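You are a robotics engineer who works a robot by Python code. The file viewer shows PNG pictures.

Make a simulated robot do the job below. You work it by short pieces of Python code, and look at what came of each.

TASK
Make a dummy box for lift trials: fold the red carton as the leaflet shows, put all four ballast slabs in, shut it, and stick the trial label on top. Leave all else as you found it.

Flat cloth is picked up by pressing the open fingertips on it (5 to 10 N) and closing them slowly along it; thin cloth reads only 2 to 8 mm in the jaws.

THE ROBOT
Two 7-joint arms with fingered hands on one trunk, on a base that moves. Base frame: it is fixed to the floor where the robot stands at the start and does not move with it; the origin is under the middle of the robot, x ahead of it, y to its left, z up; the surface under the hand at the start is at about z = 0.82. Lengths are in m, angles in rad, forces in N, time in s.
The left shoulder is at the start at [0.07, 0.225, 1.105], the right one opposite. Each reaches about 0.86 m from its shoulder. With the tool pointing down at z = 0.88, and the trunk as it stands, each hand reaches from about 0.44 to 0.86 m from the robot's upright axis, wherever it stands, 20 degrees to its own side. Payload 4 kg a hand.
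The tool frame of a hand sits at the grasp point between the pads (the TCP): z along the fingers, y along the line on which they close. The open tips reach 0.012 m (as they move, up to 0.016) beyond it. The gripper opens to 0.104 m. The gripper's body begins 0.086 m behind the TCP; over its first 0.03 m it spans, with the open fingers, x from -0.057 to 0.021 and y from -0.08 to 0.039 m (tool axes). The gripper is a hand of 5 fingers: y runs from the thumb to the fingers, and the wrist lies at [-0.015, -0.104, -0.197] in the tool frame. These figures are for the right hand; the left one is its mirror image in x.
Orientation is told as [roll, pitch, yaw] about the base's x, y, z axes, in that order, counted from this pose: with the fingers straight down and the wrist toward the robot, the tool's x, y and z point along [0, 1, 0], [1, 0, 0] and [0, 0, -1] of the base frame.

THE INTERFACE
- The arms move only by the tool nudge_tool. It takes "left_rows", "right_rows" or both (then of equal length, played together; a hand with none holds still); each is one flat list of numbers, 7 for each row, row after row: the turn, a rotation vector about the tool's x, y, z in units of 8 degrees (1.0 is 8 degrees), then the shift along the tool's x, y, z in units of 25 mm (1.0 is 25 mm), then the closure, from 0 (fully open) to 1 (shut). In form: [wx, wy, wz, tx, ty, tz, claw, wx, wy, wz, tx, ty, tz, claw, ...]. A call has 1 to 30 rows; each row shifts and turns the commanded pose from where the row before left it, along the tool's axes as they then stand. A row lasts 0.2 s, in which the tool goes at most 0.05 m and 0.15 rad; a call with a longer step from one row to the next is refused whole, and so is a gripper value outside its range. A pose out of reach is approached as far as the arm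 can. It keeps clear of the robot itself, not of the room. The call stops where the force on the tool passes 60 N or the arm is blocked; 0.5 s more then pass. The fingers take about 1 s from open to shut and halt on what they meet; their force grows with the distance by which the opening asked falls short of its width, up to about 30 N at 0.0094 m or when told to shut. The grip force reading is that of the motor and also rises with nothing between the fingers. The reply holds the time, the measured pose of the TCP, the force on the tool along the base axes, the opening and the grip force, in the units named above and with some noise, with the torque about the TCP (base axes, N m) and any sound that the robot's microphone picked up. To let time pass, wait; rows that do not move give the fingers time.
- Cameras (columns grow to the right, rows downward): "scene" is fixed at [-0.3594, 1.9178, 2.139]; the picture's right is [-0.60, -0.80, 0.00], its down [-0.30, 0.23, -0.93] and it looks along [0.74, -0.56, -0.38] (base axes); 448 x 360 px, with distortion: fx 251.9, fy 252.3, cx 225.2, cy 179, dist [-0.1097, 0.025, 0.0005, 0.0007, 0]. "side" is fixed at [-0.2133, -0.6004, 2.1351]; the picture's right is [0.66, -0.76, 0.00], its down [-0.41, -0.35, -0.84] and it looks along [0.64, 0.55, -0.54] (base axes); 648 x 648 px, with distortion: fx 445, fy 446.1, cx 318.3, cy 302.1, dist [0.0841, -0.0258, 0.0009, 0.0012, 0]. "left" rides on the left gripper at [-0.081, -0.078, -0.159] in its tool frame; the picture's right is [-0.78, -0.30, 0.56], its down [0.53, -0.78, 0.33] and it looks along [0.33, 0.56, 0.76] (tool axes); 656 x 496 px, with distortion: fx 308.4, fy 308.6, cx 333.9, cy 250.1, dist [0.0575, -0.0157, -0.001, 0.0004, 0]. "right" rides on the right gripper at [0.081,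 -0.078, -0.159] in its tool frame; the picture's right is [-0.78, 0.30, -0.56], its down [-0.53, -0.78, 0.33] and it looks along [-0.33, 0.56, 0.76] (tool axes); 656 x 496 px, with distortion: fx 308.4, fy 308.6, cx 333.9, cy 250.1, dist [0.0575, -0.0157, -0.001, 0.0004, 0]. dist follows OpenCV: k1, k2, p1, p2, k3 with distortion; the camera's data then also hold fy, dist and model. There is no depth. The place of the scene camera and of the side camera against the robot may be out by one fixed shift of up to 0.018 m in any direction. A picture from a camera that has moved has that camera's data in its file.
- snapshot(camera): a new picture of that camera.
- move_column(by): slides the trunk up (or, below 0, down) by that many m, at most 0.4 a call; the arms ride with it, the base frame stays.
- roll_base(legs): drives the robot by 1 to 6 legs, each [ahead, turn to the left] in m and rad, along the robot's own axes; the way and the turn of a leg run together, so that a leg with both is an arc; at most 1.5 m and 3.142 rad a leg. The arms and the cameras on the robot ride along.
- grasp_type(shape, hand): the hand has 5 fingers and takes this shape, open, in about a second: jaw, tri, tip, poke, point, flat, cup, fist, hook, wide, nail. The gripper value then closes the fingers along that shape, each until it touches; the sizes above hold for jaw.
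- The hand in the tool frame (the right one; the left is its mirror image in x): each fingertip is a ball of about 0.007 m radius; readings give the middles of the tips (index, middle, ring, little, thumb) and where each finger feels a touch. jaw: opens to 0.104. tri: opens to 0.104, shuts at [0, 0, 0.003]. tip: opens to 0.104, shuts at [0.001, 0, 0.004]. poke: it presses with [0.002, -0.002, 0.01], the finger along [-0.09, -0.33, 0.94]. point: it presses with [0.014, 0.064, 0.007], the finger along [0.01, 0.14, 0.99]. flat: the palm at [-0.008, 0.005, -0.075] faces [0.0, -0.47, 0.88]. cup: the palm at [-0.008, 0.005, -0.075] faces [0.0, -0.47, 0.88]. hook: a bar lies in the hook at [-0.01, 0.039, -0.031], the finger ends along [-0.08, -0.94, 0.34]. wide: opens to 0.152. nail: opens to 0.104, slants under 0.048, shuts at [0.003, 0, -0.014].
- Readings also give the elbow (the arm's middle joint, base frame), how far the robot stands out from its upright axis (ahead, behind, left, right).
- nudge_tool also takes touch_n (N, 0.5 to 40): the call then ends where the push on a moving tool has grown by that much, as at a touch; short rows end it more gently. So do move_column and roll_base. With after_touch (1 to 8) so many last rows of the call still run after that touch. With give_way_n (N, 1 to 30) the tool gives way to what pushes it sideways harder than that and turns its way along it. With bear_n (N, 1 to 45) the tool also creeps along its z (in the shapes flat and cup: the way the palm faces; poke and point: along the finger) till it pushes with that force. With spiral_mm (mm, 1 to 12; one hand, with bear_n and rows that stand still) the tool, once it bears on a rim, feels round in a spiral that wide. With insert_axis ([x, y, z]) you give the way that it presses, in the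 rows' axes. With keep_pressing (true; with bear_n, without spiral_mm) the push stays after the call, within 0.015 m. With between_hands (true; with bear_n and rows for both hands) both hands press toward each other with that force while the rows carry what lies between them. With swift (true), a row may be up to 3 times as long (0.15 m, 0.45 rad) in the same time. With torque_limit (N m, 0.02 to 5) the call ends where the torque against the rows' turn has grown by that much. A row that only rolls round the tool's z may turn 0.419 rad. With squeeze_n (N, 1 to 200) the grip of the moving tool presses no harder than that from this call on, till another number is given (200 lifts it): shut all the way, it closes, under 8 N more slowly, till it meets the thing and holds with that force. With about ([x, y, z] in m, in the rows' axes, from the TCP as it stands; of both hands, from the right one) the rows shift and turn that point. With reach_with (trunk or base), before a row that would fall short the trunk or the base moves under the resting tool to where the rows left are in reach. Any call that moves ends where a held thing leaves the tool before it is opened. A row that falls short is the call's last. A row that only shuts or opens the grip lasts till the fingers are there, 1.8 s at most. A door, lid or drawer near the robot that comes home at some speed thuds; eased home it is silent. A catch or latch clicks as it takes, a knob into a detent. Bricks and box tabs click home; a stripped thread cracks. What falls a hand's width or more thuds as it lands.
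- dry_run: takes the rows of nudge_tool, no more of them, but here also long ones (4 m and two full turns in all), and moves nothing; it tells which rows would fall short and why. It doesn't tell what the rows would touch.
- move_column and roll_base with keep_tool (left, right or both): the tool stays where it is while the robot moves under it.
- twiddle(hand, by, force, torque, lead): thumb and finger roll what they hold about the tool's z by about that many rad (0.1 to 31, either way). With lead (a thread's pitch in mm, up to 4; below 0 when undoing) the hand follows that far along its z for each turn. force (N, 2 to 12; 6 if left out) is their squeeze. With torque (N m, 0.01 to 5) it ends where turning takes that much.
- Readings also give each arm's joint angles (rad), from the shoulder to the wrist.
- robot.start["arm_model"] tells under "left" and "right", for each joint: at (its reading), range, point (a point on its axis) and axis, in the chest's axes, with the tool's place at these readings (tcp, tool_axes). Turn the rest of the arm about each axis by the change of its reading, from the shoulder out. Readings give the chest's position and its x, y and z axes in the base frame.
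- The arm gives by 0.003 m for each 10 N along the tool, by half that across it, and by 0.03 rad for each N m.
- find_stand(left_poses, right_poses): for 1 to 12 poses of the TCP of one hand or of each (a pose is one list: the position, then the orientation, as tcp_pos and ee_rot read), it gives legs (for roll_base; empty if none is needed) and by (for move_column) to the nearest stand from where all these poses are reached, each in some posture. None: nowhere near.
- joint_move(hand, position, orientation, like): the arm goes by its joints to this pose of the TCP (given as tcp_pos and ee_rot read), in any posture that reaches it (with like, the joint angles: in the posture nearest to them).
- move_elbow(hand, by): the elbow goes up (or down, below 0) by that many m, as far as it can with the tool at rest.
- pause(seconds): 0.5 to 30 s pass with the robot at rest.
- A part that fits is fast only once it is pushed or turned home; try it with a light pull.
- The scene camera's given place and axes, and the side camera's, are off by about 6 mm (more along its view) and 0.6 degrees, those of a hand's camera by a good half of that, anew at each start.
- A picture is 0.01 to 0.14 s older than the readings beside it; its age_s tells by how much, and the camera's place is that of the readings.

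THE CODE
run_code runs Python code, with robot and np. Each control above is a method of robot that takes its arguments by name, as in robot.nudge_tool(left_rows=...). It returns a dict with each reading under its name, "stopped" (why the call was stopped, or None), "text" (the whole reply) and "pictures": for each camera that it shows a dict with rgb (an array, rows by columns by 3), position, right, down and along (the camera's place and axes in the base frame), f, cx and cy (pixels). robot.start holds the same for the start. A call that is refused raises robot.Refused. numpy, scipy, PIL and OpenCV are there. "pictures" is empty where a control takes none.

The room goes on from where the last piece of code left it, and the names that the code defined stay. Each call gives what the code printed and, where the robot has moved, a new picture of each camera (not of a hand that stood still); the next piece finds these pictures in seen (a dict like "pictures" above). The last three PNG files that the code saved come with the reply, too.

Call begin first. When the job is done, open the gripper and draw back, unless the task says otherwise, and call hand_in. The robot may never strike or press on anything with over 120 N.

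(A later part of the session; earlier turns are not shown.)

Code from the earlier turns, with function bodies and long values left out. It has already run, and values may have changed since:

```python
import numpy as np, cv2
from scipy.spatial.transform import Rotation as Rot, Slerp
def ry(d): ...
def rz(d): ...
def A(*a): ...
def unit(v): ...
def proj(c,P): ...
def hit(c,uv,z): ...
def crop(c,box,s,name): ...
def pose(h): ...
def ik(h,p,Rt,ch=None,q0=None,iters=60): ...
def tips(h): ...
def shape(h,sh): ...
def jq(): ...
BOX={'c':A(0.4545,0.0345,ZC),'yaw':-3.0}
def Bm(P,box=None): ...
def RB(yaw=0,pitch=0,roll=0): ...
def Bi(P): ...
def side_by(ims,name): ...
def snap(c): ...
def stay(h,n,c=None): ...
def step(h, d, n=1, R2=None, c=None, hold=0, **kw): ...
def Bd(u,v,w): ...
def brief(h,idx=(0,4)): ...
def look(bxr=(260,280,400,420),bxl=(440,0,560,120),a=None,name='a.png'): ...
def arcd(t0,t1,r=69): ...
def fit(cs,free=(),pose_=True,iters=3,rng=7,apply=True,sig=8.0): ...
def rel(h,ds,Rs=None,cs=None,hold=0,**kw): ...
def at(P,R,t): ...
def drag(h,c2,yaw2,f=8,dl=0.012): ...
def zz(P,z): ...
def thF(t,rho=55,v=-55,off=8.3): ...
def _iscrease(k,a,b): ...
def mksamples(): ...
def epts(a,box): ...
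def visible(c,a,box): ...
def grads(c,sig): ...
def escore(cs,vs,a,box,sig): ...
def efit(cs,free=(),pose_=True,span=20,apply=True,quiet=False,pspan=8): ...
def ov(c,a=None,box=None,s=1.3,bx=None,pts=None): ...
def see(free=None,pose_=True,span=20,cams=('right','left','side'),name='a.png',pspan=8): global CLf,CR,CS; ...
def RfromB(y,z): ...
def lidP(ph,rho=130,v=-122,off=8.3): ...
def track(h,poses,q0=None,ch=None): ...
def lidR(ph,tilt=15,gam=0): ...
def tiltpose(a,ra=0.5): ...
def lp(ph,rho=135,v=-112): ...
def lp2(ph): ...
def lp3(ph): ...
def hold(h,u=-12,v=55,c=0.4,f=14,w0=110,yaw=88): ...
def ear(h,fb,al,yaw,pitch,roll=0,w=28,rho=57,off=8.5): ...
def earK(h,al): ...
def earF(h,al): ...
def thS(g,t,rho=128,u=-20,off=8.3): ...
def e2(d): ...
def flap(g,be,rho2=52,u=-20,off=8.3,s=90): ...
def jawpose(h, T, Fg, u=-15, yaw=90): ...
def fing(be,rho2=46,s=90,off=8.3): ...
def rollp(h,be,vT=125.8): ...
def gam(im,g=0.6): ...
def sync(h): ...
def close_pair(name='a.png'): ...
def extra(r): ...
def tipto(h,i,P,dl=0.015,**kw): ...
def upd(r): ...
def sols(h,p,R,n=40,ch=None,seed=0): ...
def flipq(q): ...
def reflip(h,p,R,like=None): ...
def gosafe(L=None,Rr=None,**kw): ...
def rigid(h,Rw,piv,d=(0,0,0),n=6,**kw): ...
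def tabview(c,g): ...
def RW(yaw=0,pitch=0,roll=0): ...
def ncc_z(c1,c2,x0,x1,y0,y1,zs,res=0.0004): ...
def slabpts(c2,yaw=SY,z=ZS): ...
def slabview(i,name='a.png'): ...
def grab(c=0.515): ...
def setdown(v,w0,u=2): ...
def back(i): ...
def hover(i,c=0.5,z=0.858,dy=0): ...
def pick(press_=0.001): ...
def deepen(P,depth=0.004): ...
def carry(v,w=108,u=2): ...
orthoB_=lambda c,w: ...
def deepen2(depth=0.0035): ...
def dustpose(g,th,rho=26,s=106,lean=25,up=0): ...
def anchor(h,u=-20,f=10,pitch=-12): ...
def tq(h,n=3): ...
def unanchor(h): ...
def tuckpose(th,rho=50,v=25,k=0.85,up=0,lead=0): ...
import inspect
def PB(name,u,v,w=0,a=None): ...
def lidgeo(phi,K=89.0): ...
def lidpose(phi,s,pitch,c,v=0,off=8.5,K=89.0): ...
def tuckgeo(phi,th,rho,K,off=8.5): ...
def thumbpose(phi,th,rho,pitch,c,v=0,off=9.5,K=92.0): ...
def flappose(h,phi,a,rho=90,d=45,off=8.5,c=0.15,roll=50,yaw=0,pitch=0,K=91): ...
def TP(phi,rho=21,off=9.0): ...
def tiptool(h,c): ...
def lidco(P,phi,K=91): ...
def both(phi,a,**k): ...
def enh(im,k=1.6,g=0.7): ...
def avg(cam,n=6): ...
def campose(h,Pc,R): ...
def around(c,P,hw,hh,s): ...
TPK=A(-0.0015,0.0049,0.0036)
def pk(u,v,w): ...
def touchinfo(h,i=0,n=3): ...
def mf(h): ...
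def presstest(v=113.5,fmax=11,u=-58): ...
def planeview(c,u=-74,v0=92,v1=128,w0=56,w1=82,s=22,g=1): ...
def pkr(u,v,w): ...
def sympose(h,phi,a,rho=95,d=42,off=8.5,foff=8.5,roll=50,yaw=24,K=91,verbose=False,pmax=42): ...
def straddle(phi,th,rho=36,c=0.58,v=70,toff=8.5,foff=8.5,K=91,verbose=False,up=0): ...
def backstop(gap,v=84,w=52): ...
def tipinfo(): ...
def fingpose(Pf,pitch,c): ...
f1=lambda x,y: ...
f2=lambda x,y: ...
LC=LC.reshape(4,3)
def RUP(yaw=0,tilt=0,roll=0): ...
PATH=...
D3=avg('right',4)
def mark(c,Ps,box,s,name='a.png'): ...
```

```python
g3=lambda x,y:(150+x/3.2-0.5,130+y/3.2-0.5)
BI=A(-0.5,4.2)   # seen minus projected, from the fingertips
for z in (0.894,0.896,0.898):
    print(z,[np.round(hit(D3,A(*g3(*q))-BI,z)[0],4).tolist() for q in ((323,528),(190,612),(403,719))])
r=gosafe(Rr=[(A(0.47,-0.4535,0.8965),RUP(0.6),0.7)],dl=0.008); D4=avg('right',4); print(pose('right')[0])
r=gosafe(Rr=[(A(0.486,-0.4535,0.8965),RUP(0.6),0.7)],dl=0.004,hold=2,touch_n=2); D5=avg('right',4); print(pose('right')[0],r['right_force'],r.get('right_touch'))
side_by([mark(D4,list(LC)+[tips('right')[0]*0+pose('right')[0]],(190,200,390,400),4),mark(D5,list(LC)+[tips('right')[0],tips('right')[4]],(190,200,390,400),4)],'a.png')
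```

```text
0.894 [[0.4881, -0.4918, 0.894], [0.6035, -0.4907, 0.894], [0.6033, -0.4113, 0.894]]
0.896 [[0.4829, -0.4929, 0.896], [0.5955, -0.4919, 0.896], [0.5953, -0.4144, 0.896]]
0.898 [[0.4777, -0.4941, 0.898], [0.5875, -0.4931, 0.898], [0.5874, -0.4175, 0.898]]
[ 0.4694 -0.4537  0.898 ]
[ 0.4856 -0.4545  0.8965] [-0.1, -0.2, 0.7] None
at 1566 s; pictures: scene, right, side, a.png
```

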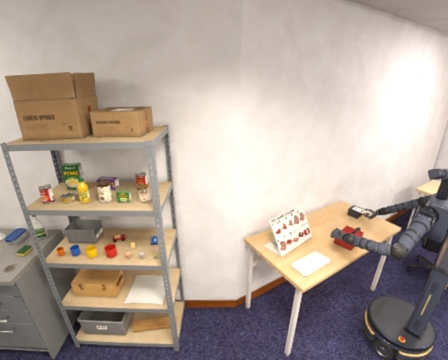

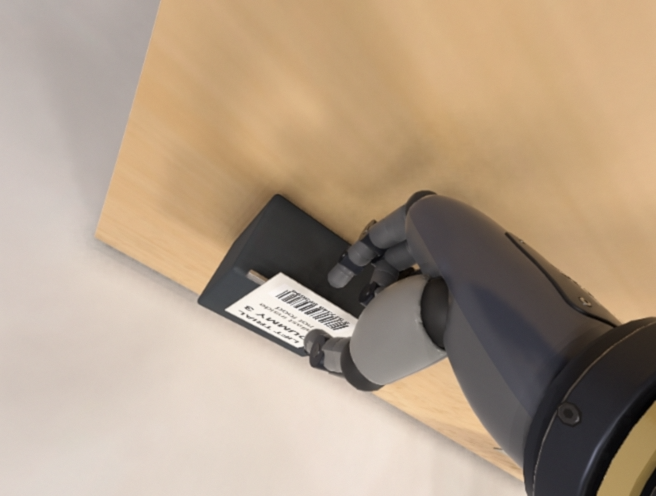

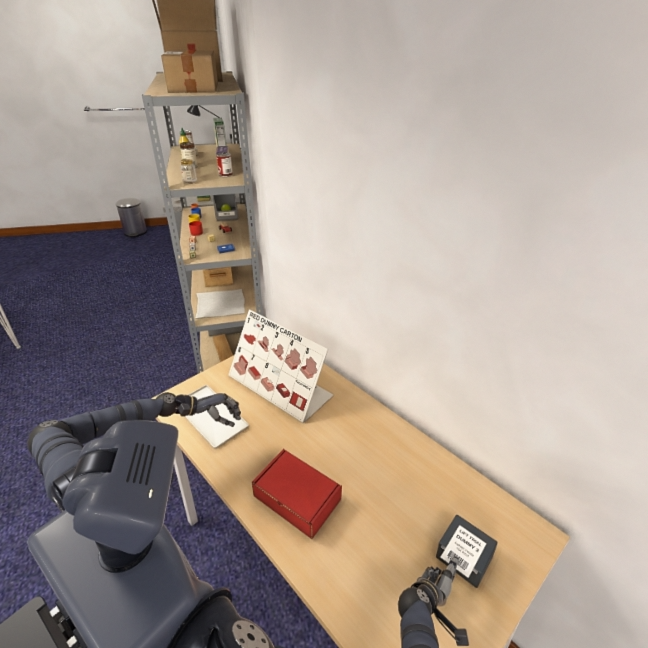

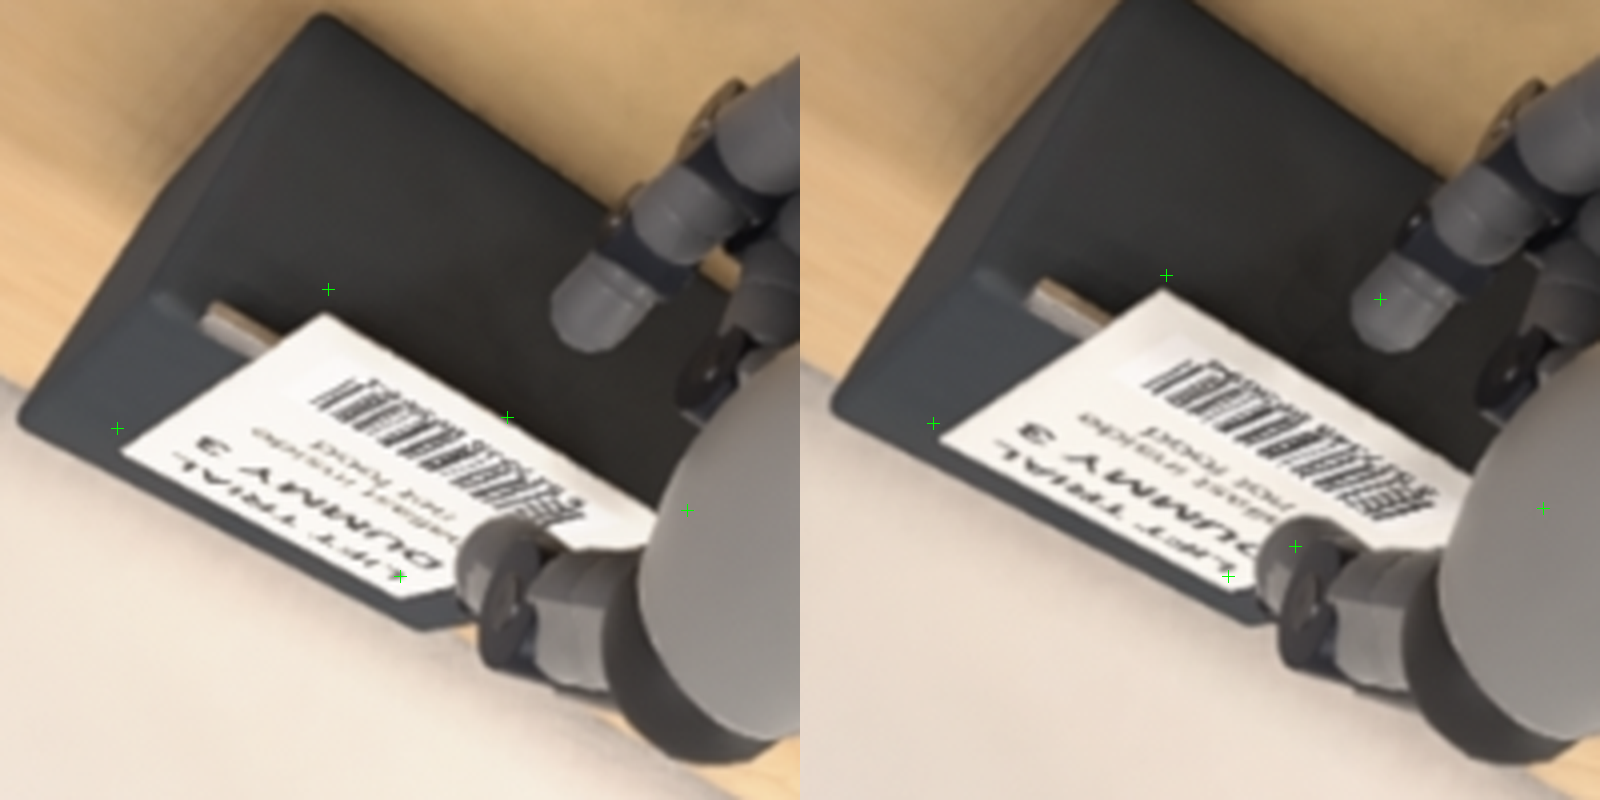

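```python
r=gosafe(Rr=[(A(0.490,-0.4545,0.896),RUP(0.6),0.7)],dl=0.002,hold=2)
for c in (0.85,0.93):
    r=upd(robot.nudge_tool(right_rows=stay('right',4,c),squeeze_n=8)); print(c,pose('right')[0],r['right_width'],r.get('right_touch'),mf('right'),np.round(tips('right')[[0,4]],4).tolist())
D6=avg('right',3); mark(D6,list(LC)+[tips('right')[0],tips('right')[4]],(230,230,390,390),5)
```

```text
0.85 [ 0.4902 -0.4532  0.8964] 0.0134 None [-0.22  0.19  0.1 ] [[0.4932, -0.453, 0.8812], [0.493, -0.4533, 0.9119]]
0.93 [ 0.4902 -0.4532  0.8964] 0.0089 None [ 0.17  0.06 -0.09] [[0.494, -0.4544, 0.8854], [0.4925, -0.4536, 0.9084]]
at 1571 s; pictures: scene, right, side, a.png
```

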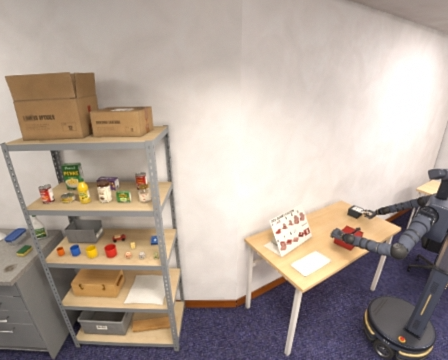

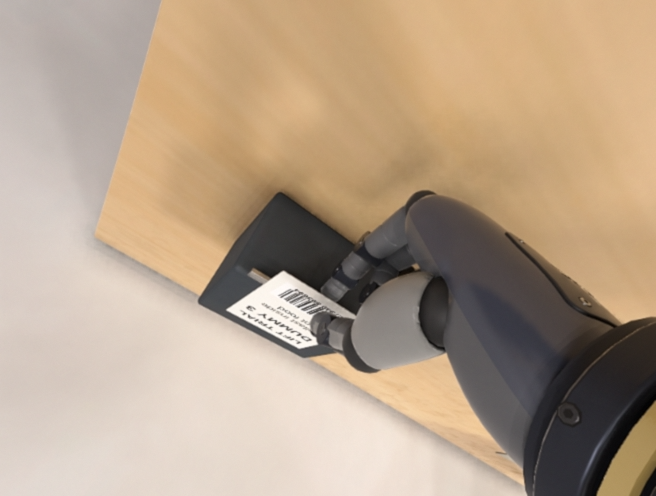

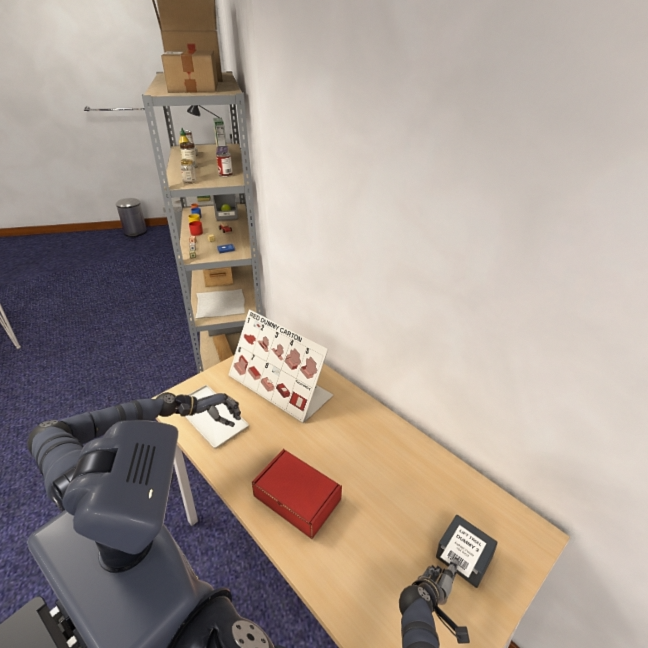

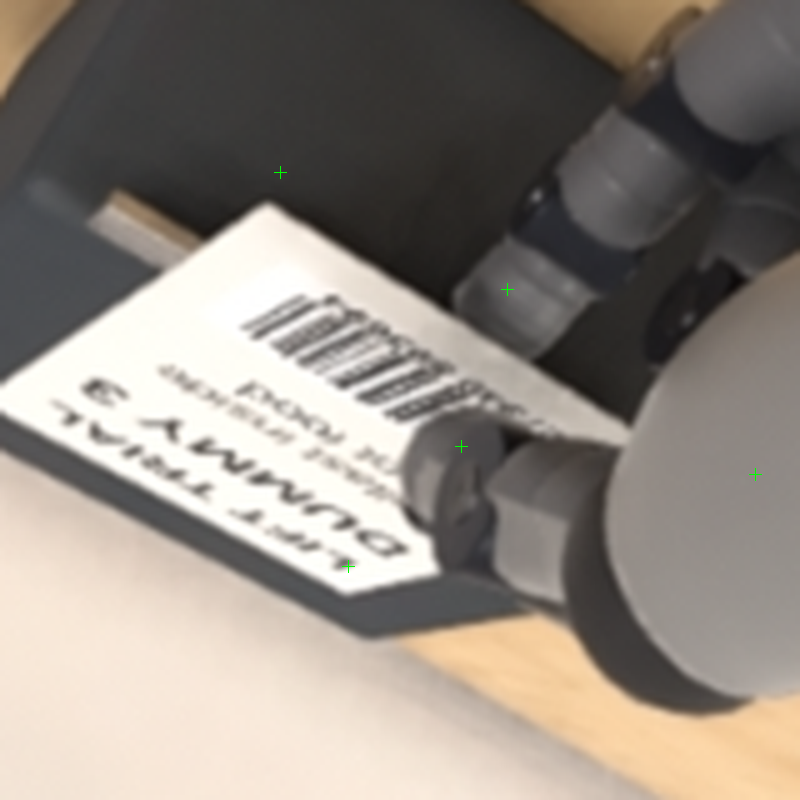

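```python
r=upd(robot.nudge_tool(right_rows=stay('right',6,1.0),squeeze_n=10)); print(pose('right')[0],r['right_width'],r['right_grip_force'],r.get('right_touch'),mf('right'),np.round(np.array(r['right_fingertips'])[[0,4]],4).tolist(),r['right_ft_torque'])
D7=avg('right',3); mark(D7,list(LC),(210,230,390,390),5)
```

```text
[ 0.4902 -0.4532  0.8964] 0.0 9.8 [[0.0003, 0.0011, 0.0028], None, None, None, [-0.0002, 0.0014, 0.0029]] [-0.07 -0.07  0.05] [[0.001, 0.004, 0.0042], [-0.0001, -0.0058, 0.0019]] [-0.02, -0.01, -0.01]
at 1573 s; pictures: scene, right, side, a.png
```

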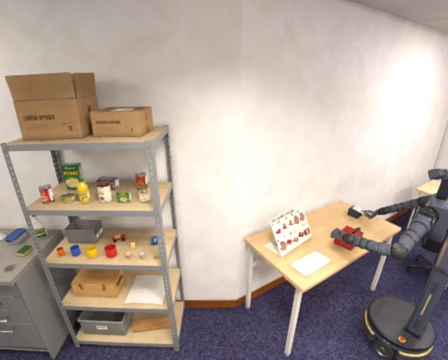

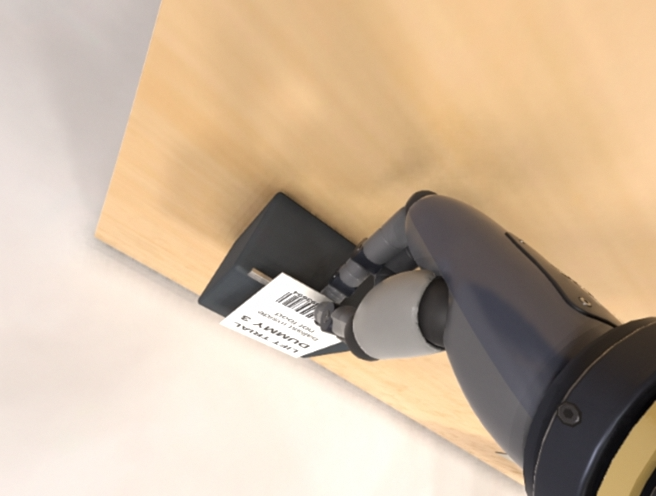

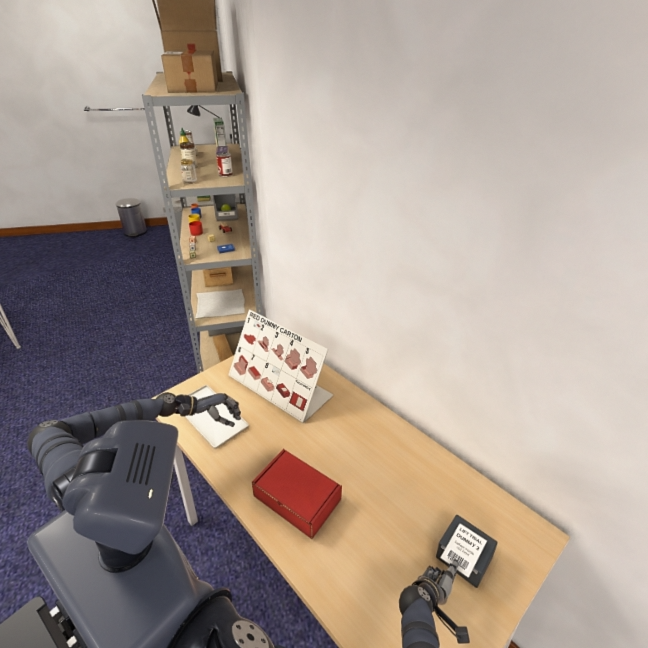

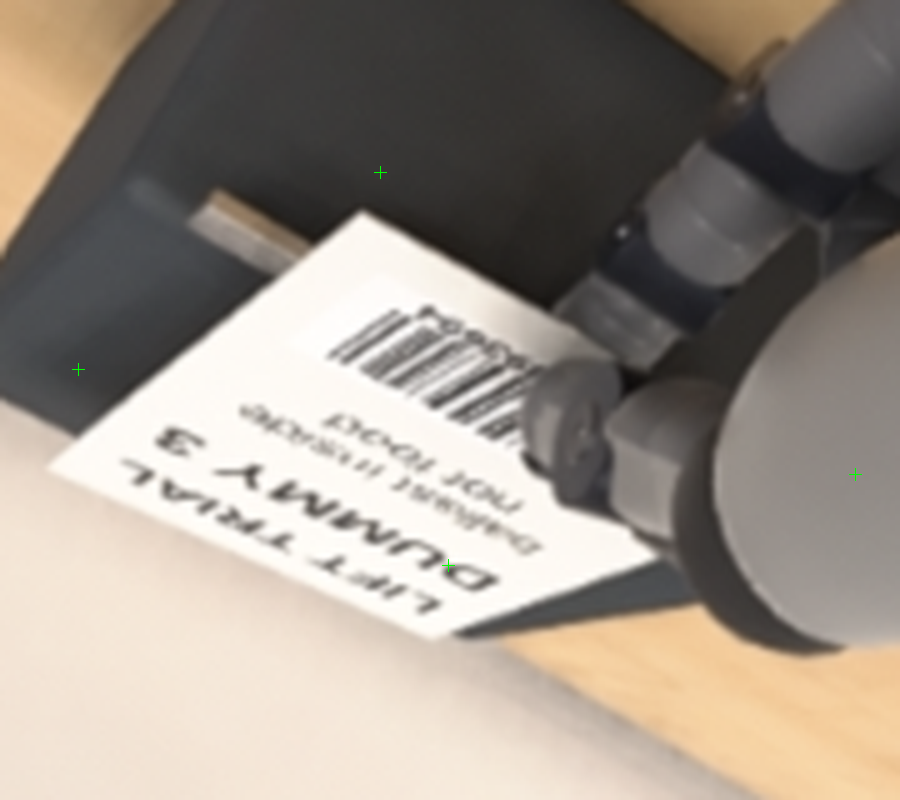

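```python
r=step('right',A(-0.003,0,0.006),4,hold=2); print(mf('right'),r.get('right_touch'),r['stopped'])
r=step('right',A(-0.01,0,0.02),5,hold=2); print(mf('right'),r.get('right_touch'),r['stopped'])
r=step('right',A(-0.06,0.02,0.05),8,hold=2); print(mf('right'),r.get('right_touch'),r['stopped'],r['right_grip_force'])
D8=avg('right',4); enh(crop(D8,(200,240,380,400),5.5,'a.png'),0.9,1.3).save('a.png')
```

```text
[-0.05 -0.26 -0.1 ] [[0.0002, 0.0015, 0.0023], None, None, None, [0.0003, 0.0014, 0.0034]] None
[-0.04  0.17 -0.11] [[0.0007, 0.0006, 0.0033], None, None, None, [-0.0005, 0.0008, 0.0028]] None
[-0.42 -0.47  0.07] [[0.0008, 0.0009, 0.0027], None, None, None, [0.0008, 0.0008, 0.0025]] None 10.0
at 1577 s; pictures: scene, right, side, a.png
```

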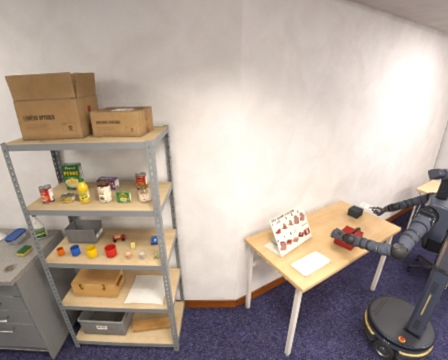

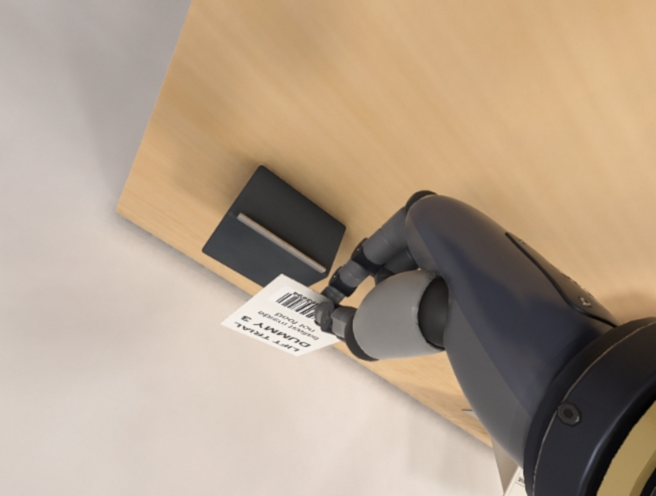

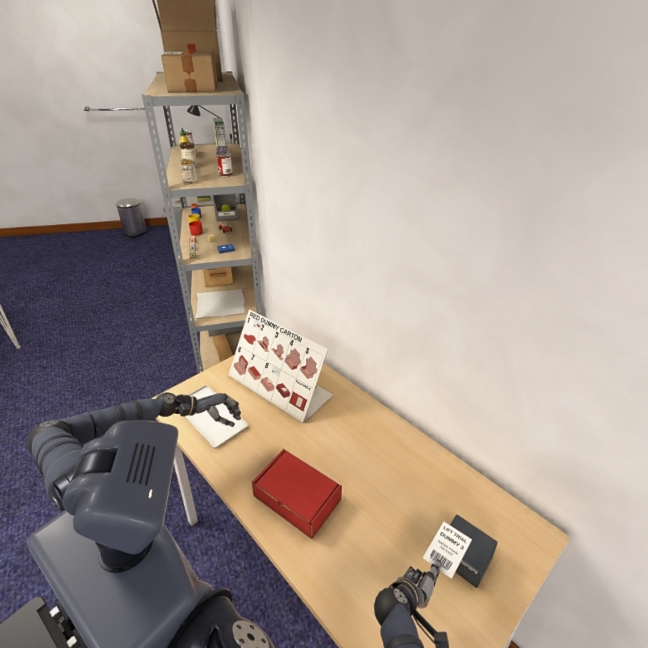

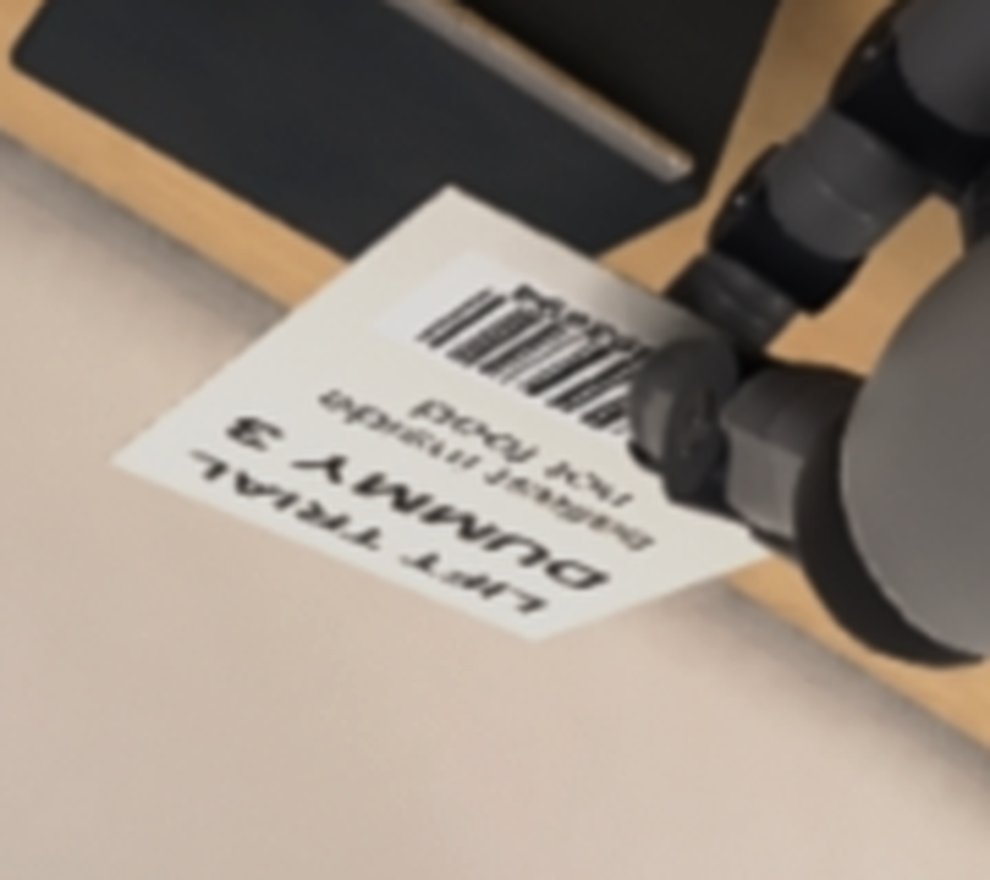

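```python
RLP=RB(-85,-28,-3)
def pl_(u,v,w): return (at(Bm((u,v,w)),RLP,TPK),RLP,1.0)
r=gosafe(L=[(A(0.40,0.24,1.06),RW(-10,-20,-30),0.9)],dl=0.025); jq()
p,R,c=pl_(40,110,220)
for q0 in ([0.6,0.7,-1.2,1.3,-1.5,-0.8,2.5],[0.6,0.7,-1.2,1.3,1.8,-0.8,-1.3],[0.5,0.6,-0.5,1.3,1.5,-1.0,-1.0]):
    q=np.array(q0)
    for P in ((40,110,220),(48,-20,80),(-48,10,80)):
        p_,R_,_=pl_(*P); q,e,m,el=ik('left',p_,R_,q0=q); print(P,np.round(q,2),round(e,4),round(m,2),np.round(el,2))
```

```text
left [0.478, 1.265, -0.625, 1.637, -1.073, 0.524, 2.803] elbow [-0.0344, 0.4306, 1.2158]
right [0.733, 1.126, -1.309, 1.911, 0.07, -0.775, -1.738] elbow [0.0128, -0.6187, 1.1911]
chest [-0.1688, -0.1059, 1.3062] [-0.1701, -0.1036, 0.005]
(40, 110, 220) [ 2.25  0.75 -2.57  1.59 -2.37 -1.    3.  ] 0.671 0.0 [0.1  0.34 1.45]
(48, -20, 80) [ 1.63  0.33 -2.57  1.11 -2.1  -0.96  3.  ] 0.4232 0.0 [0.22 0.22 1.31]
(-48, 10, 80) [ 1.72  0.53 -2.57  1.51 -2.12 -0.86  3.  ] 0.3658 0.0 [0.19 0.28 1.33]
(40, 110, 220) [ 0.97  0.81 -0.89  1.07  2.24 -1.34 -1.43] 0.0 0.62 [0.1  0.35 1.18]
(48, -20, 80) [ 0.87  0.45 -0.97  0.79  2.16 -1.15 -1.63] 0.0 0.7 [0.14 0.25 1.12]
(-48, 10, 80) [ 0.63  0.75 -0.95  1.35  2.17 -0.96 -1.51] 0.0 0.69 [0.06 0.33 1.11]
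(40, 110, 220) [ 0.87  0.74 -0.65  1.07  2.06 -1.43 -1.37] 0.0 0.58 [0.1  0.33 1.16]
(48, -20, 80) [ 0.81  0.4  -0.75  0.79  1.96 -1.22 -1.58] 0.0 0.76 [0.13 0.24 1.1 ]
(-48, 10, 80) [ 0.51  0.67 -0.71  1.35  1.98 -1.07 -1.43] 0.0 0.89 [0.04 0.32 1.08]
at 1579 s; pictures: scene, right, left, side
```

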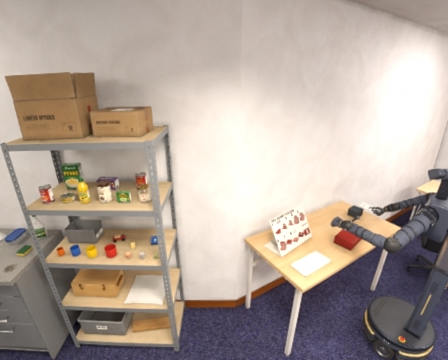

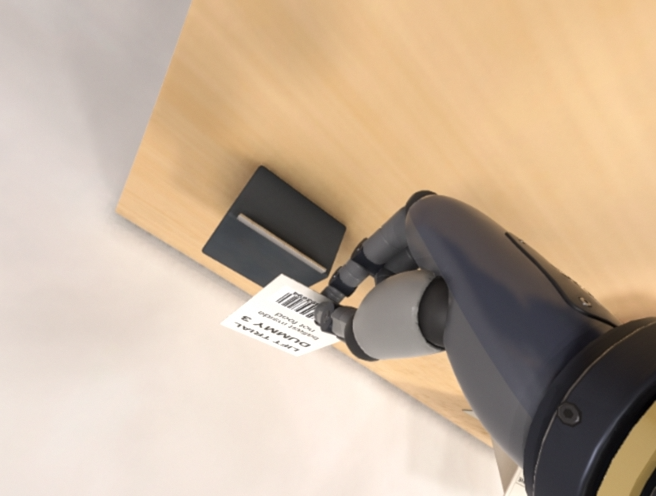

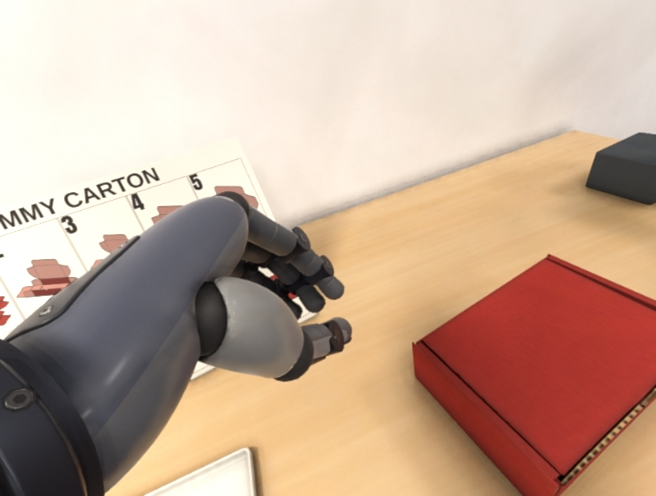

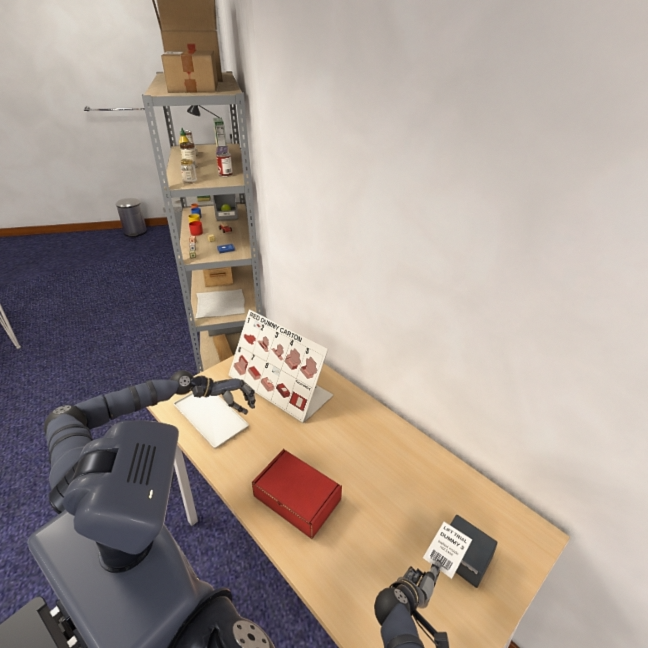

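```python
r=gosafe(L=[(A(0.38,0.22,1.12),RW(-15,-20,-30),0.9)],dl=0.025)
reflip('left',A(0.39,0.18,1.11),RB(-55,-25,-5),like=[0.7,0.9,-0.8,1.5,1.6,-0.9,-0.7])
shape('left','poke')
r=gosafe(L=[pl_(70,70,160)],dl=0.02)
wps=[(A(0.39,-0.33,0.985),RUP(2,6),1.0),(A(0.36,-0.15,0.99),RUP(4,14),1.0),(Bm((-46,-19.6,150)),RUP(4.7,21),1.0)]
r=gosafe(Rr=wps,dl=0.02,hold=1); print(r['stopped'],r.get('right_touch')); jq()
see(free=['K','lid','F'],pose_=True,span=4,pspan=6)
```

```text
target q [ 0.65  1.13 -0.55  1.66  1.97 -0.91 -0.76] 0.0 0.85
left [0.611, 1.107, -0.492, 1.667, 1.941, -0.923, -0.752] elbow [0.0065, 0.4103, 1.1888]
right [0.705, 1.124, -1.278, 1.911, 0.072, -0.773, -1.752] elbow [0.0136, -0.6206, 1.1879]
chest [-0.1687, -0.1058, 1.3068] [-0.1701, -0.1036, 0.005]
left poke [[-0.0018, 0.0031, 0.0034], [0.0089, -0.0035, -0.0415], [0.0254, -0.0069, -0.0524], [0.0374, -0.009, -0.0572], [-0.0124, 0.0008, -0.0362]] 0.0002
None [[0.0015, 0.0001, 0.003], None, None, None, [0.0014, 0.0002, 0.0037]]
left [0.911, 0.534, -0.667, 0.784, 1.965, -1.424, -1.525] elbow [0.1389, 0.2773, 1.1418]
right [0.88, -0.019, -1.389, 1.593, 0.318, -1.63, -1.792] elbow [0.1596, -0.304, 1.0985]
chest [-0.1687, -0.1057, 1.3072] [-0.1701, -0.1036, 0.005]
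efit d [1.4 2.2] 0.45 {'K': 94.0, 'lid': 87.4, 'F': 90.5} box [0.3896 0.0237] 5.15
at 1594 s; pictures: scene, right, left, side, a.png
```

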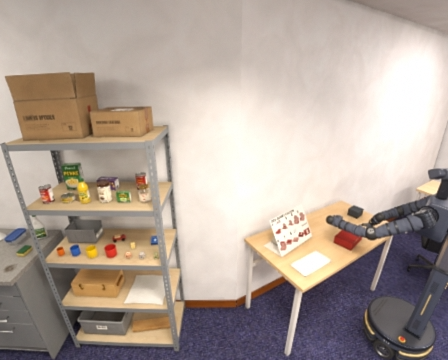

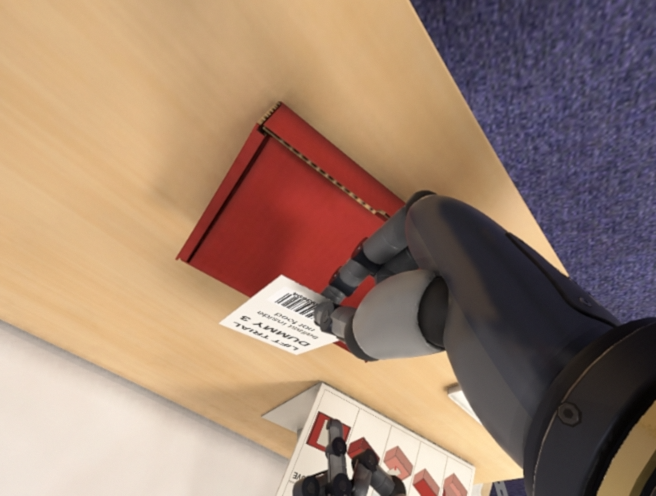

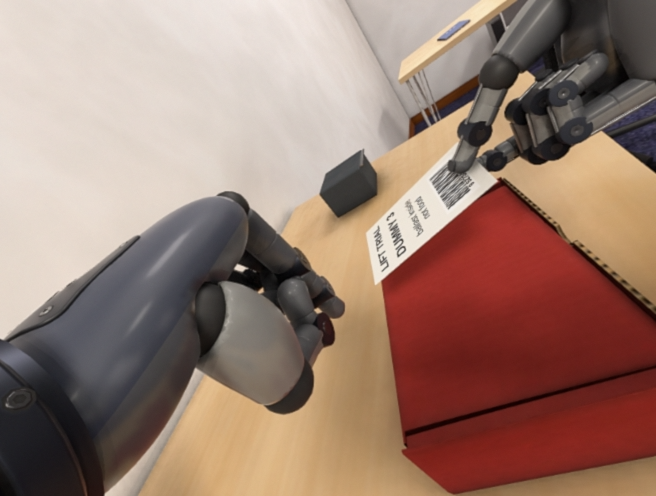

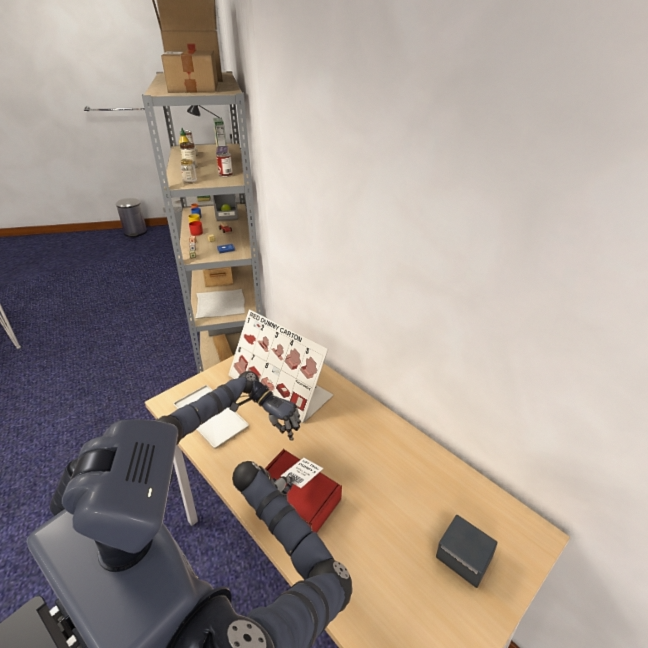

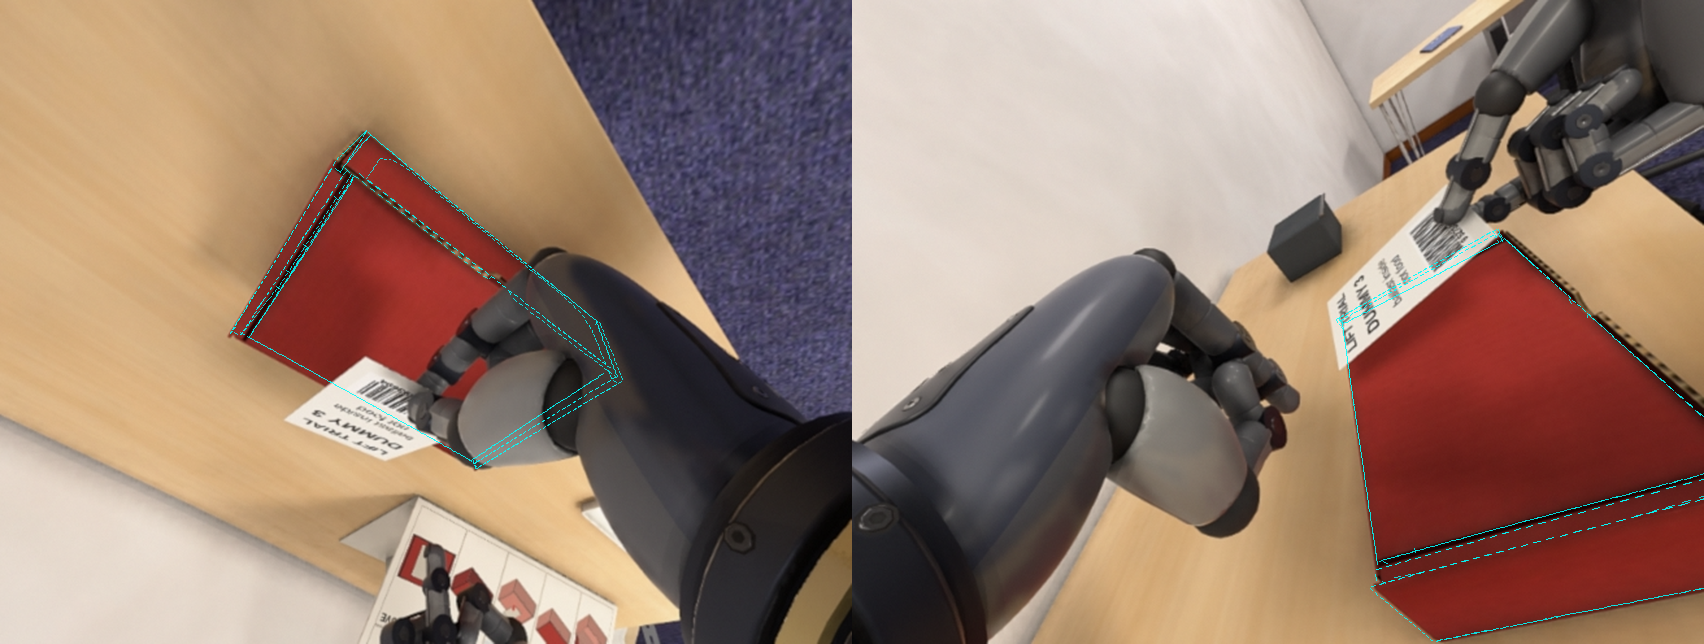

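```python
EL=avg('left',5); ER=avg('right',5)
enh(crop(EL,(350,120,530,300),5,'a.png'),1.0,0.9).save('a.png')
enh(crop(ER,(165,90,385,370),4,'b.png'),1.0,0.9).save('b.png')
```

```text
at 1594 s; pictures: a.png, b.png
```

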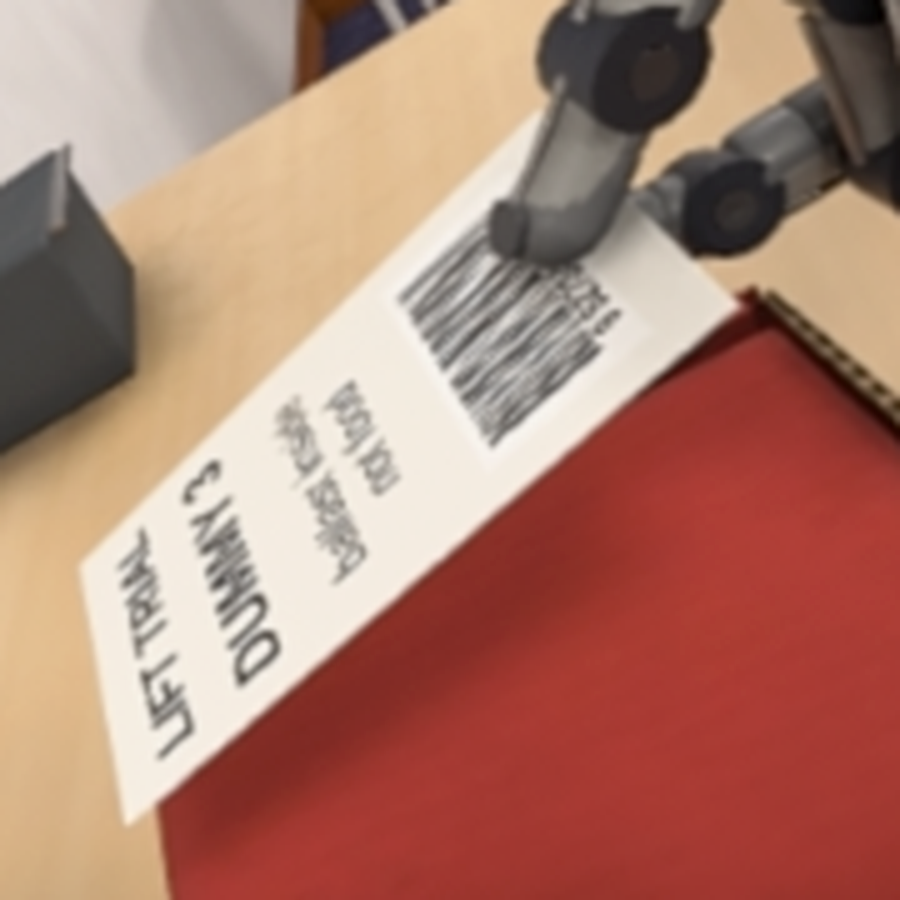

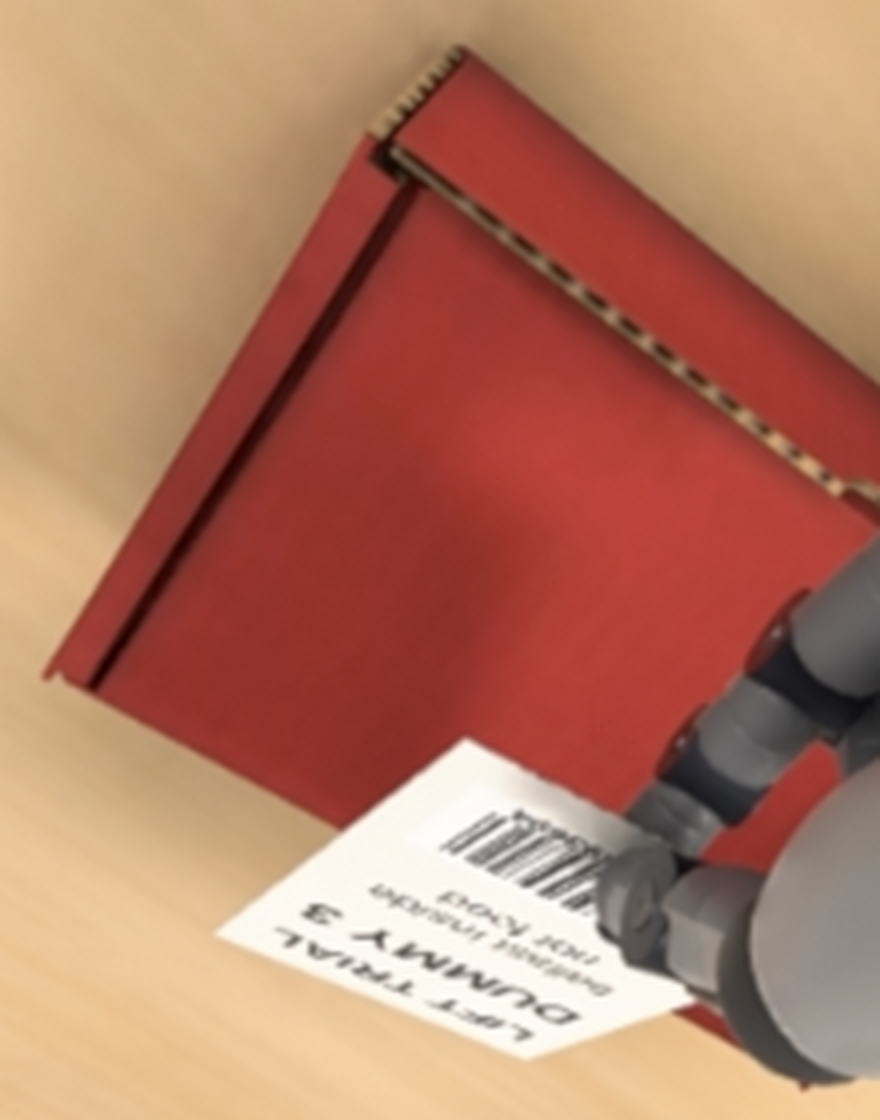

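```python
from scipy.optimize import least_squares
LW,LL=0.0765,0.115
LOC=np.array([[-LL/2,LW/2,0],[-LL/2,-LW/2,0],[LL/2,-LW/2,0],[LL/2,LW/2,0]])  # NL,NR,FR,FL
def labfit(obs,x0=None):
    def pts(x): return Bm(x[:3])+(rz(BOX['yaw'])@Rot.from_euler('ZYX',x[3:],degrees=True).as_matrix()@LOC.T).T if False else Bm(x[:3])+(Rot.from_euler('ZYX',[x[3]+BOX['yaw'],x[4],x[5]],degrees=True).as_matrix()@LOC.T).T
    def res(x):
        P=pts(x); return np.concatenate([proj(c,P[[i]])[0]-np.array(q) for c,i,q in obs])
    s=least_squares(res,A(0,-20,130,0,15,0) if x0 is None else x0); print('centre',np.round(s.x[:3],1),'yaw,tilt,roll',np.round(s.x[3:],1),'res',np.round(s.fun,1)); P=pts(s.x); print(np.round([Bi(p) for p in P],1).tolist()); return s.x,P
fl=lambda x,y:(350+x/5-0.5,120+y/5-0.5); fr=lambda x,y:(165+x/4-0.5,90+y/4-0.5)
oL=[(EL,0,fl(746,306)),(EL,2,fl(79,566)),(EL,3,fl(126,827))]; oR=[(ER,1,fr(466,737)),(ER,2,fr(214,935)),(ER,3,fr(526,1061))]
x,PLAB=labfit(oL+oR); labfit(oL,x); labfit(oR,x)
print('pinch',Bi(pose('right')[0]+pose('right')[1]@A(0.001,0.0005,0.003)))
for nm,q,w in (('FRtop',(366,133),70.5),('KRtop',(43,678),70.5),('KLtop',(805,1090),70.5),('FRbot',(463,44),-1)): print(nm,Bi(hit(ER,fr(*q),BOX['c'][2]+w/1000)[0]))
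C4=[Bm(P) for P in ((78.3,119,70.5),(78.3,-119,70.5),(-78.3,-119,70.5),(-78.3,119,70.5),(78.3,119,-1))]
mark(EL,C4,(356,160,656,496),3,'a.png')
```

```text
centre [  3.6 -22.1 135.5] yaw,tilt,roll [ 0.4 14.8 -6.8] res [-2.5 -0.9 -4.3 -1.3 -1.5 -0.7  1.9 -1.5  1.7 -0.   2.4 -3.8]
[[-53.4, 15.5, 145.8], [-50.5, -60.5, 154.6], [60.7, -59.7, 125.2], [57.8, 16.3, 116.4]]
centre [  1.9 -20.8 133.6] yaw,tilt,roll [-0.6 15.3 -4.7] res [-0. -0. -0.  0.  0.  0.]
[[-54.0, 17.9, 145.8], [-53.1, -58.4, 151.8], [57.8, -59.5, 121.5], [57.0, 16.8, 115.5]]
centre [  4.8 -22.8 137.9] yaw,tilt,roll [ 0.1 15.2 -4.3] res [-0. -0. -0.  0. -0. -0.]
[[-51.5, 15.3, 150.3], [-49.9, -61.0, 155.8], [61.1, -60.8, 125.6], [59.4, 15.5, 120.1]]
pinch [-42.1 -24.6 147.3]
FRtop [ -77.2 -119.9   70.5]
KRtop [  81.  -118.3   70.5]
KLtop [ 79.5 119.6  70.5]
FRbot [ -76.3 -118.3   -1. ]
at 1594 s; pictures: a.png
```

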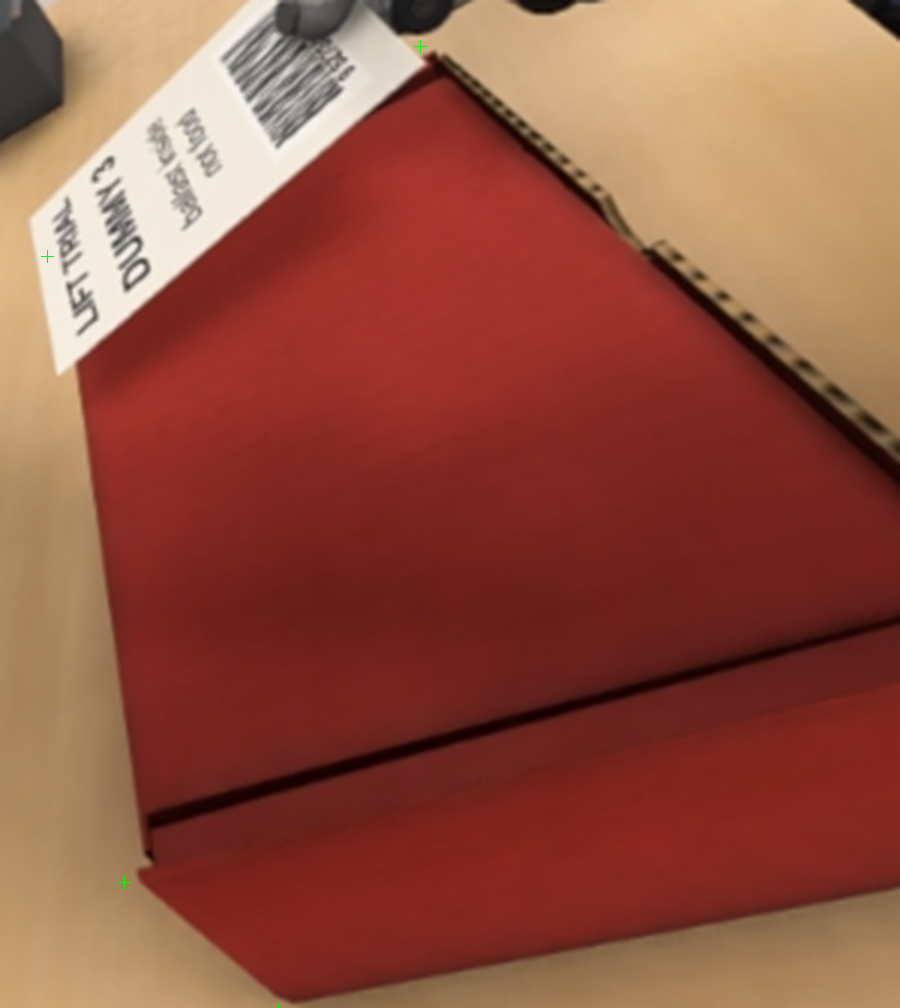

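```python
p,R=pose('right')
Efar=Bm((59.5,-21.5,120.5))   # far edge centre now, relative to the box as each camera sees it
Q=Rot.from_rotvec(unit(Bd(np.cos(np.radians(15)),0,-np.sin(np.radians(15))))*np.radians(4.5)).as_matrix()
print('check roll',Bi(Efar+Q@(PLAB[3]-Efar)),Bi(Efar+Q@(PLAB[2]-Efar)))
R2=Q@R; off=Q@(p-Efar)
def labpose(u,v,w): return (Bm((u,v,w))+off,R2,1.0)
r=gosafe(Rr=[labpose(57.5,-19.6,105),labpose(57.5,-19.6,77)],dl=0.008,da=0.04,hold=2); brief('right',(0,4))
r=gosafe(L=[pl_(60,25,125)],dl=0.015); jq()
EL=avg('left',5); ER=avg('right',5)
TGT=[Bm(P) for P in ((57.5,18.6,70.5),(57.5,-57.8,70.5),(-57.5,-57.8,69),(-57.5,18.6,69))]
mark(EL,C4+TGT,(330,130,656,456),3,'a.png'); mark(ER,C4+TGT,(140,150,400,410),3.8,'b.png')
```

```text
check roll [ 58.6  16.5 119.3] [ 59.9 -59.9 122.3]
r tcp [-48.1 -20.3 106.3] tips [-47.4 -21.7  99.4] [-44.3 -20.7 111. ] F [-0.18, -0.74, -0.06] touch [[0.0008, 0.0012, 0.0027], None, None, None, [0.0014, 0.0005, 0.0032]]  []
left [0.848, 0.471, -0.667, 0.813, 1.934, -1.332, -1.534] elbow [0.1348, 0.2588, 1.1219]
right [0.81, 0.007, -1.415, 1.545, 0.262, -1.485, -1.74] elbow [0.1409, -0.3125, 1.0844]
chest [-0.1689, -0.1057, 1.3072] [-0.1701, -0.1036, 0.005]
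at 1596 s; pictures: scene, right, left, side, a.png, b.png
```

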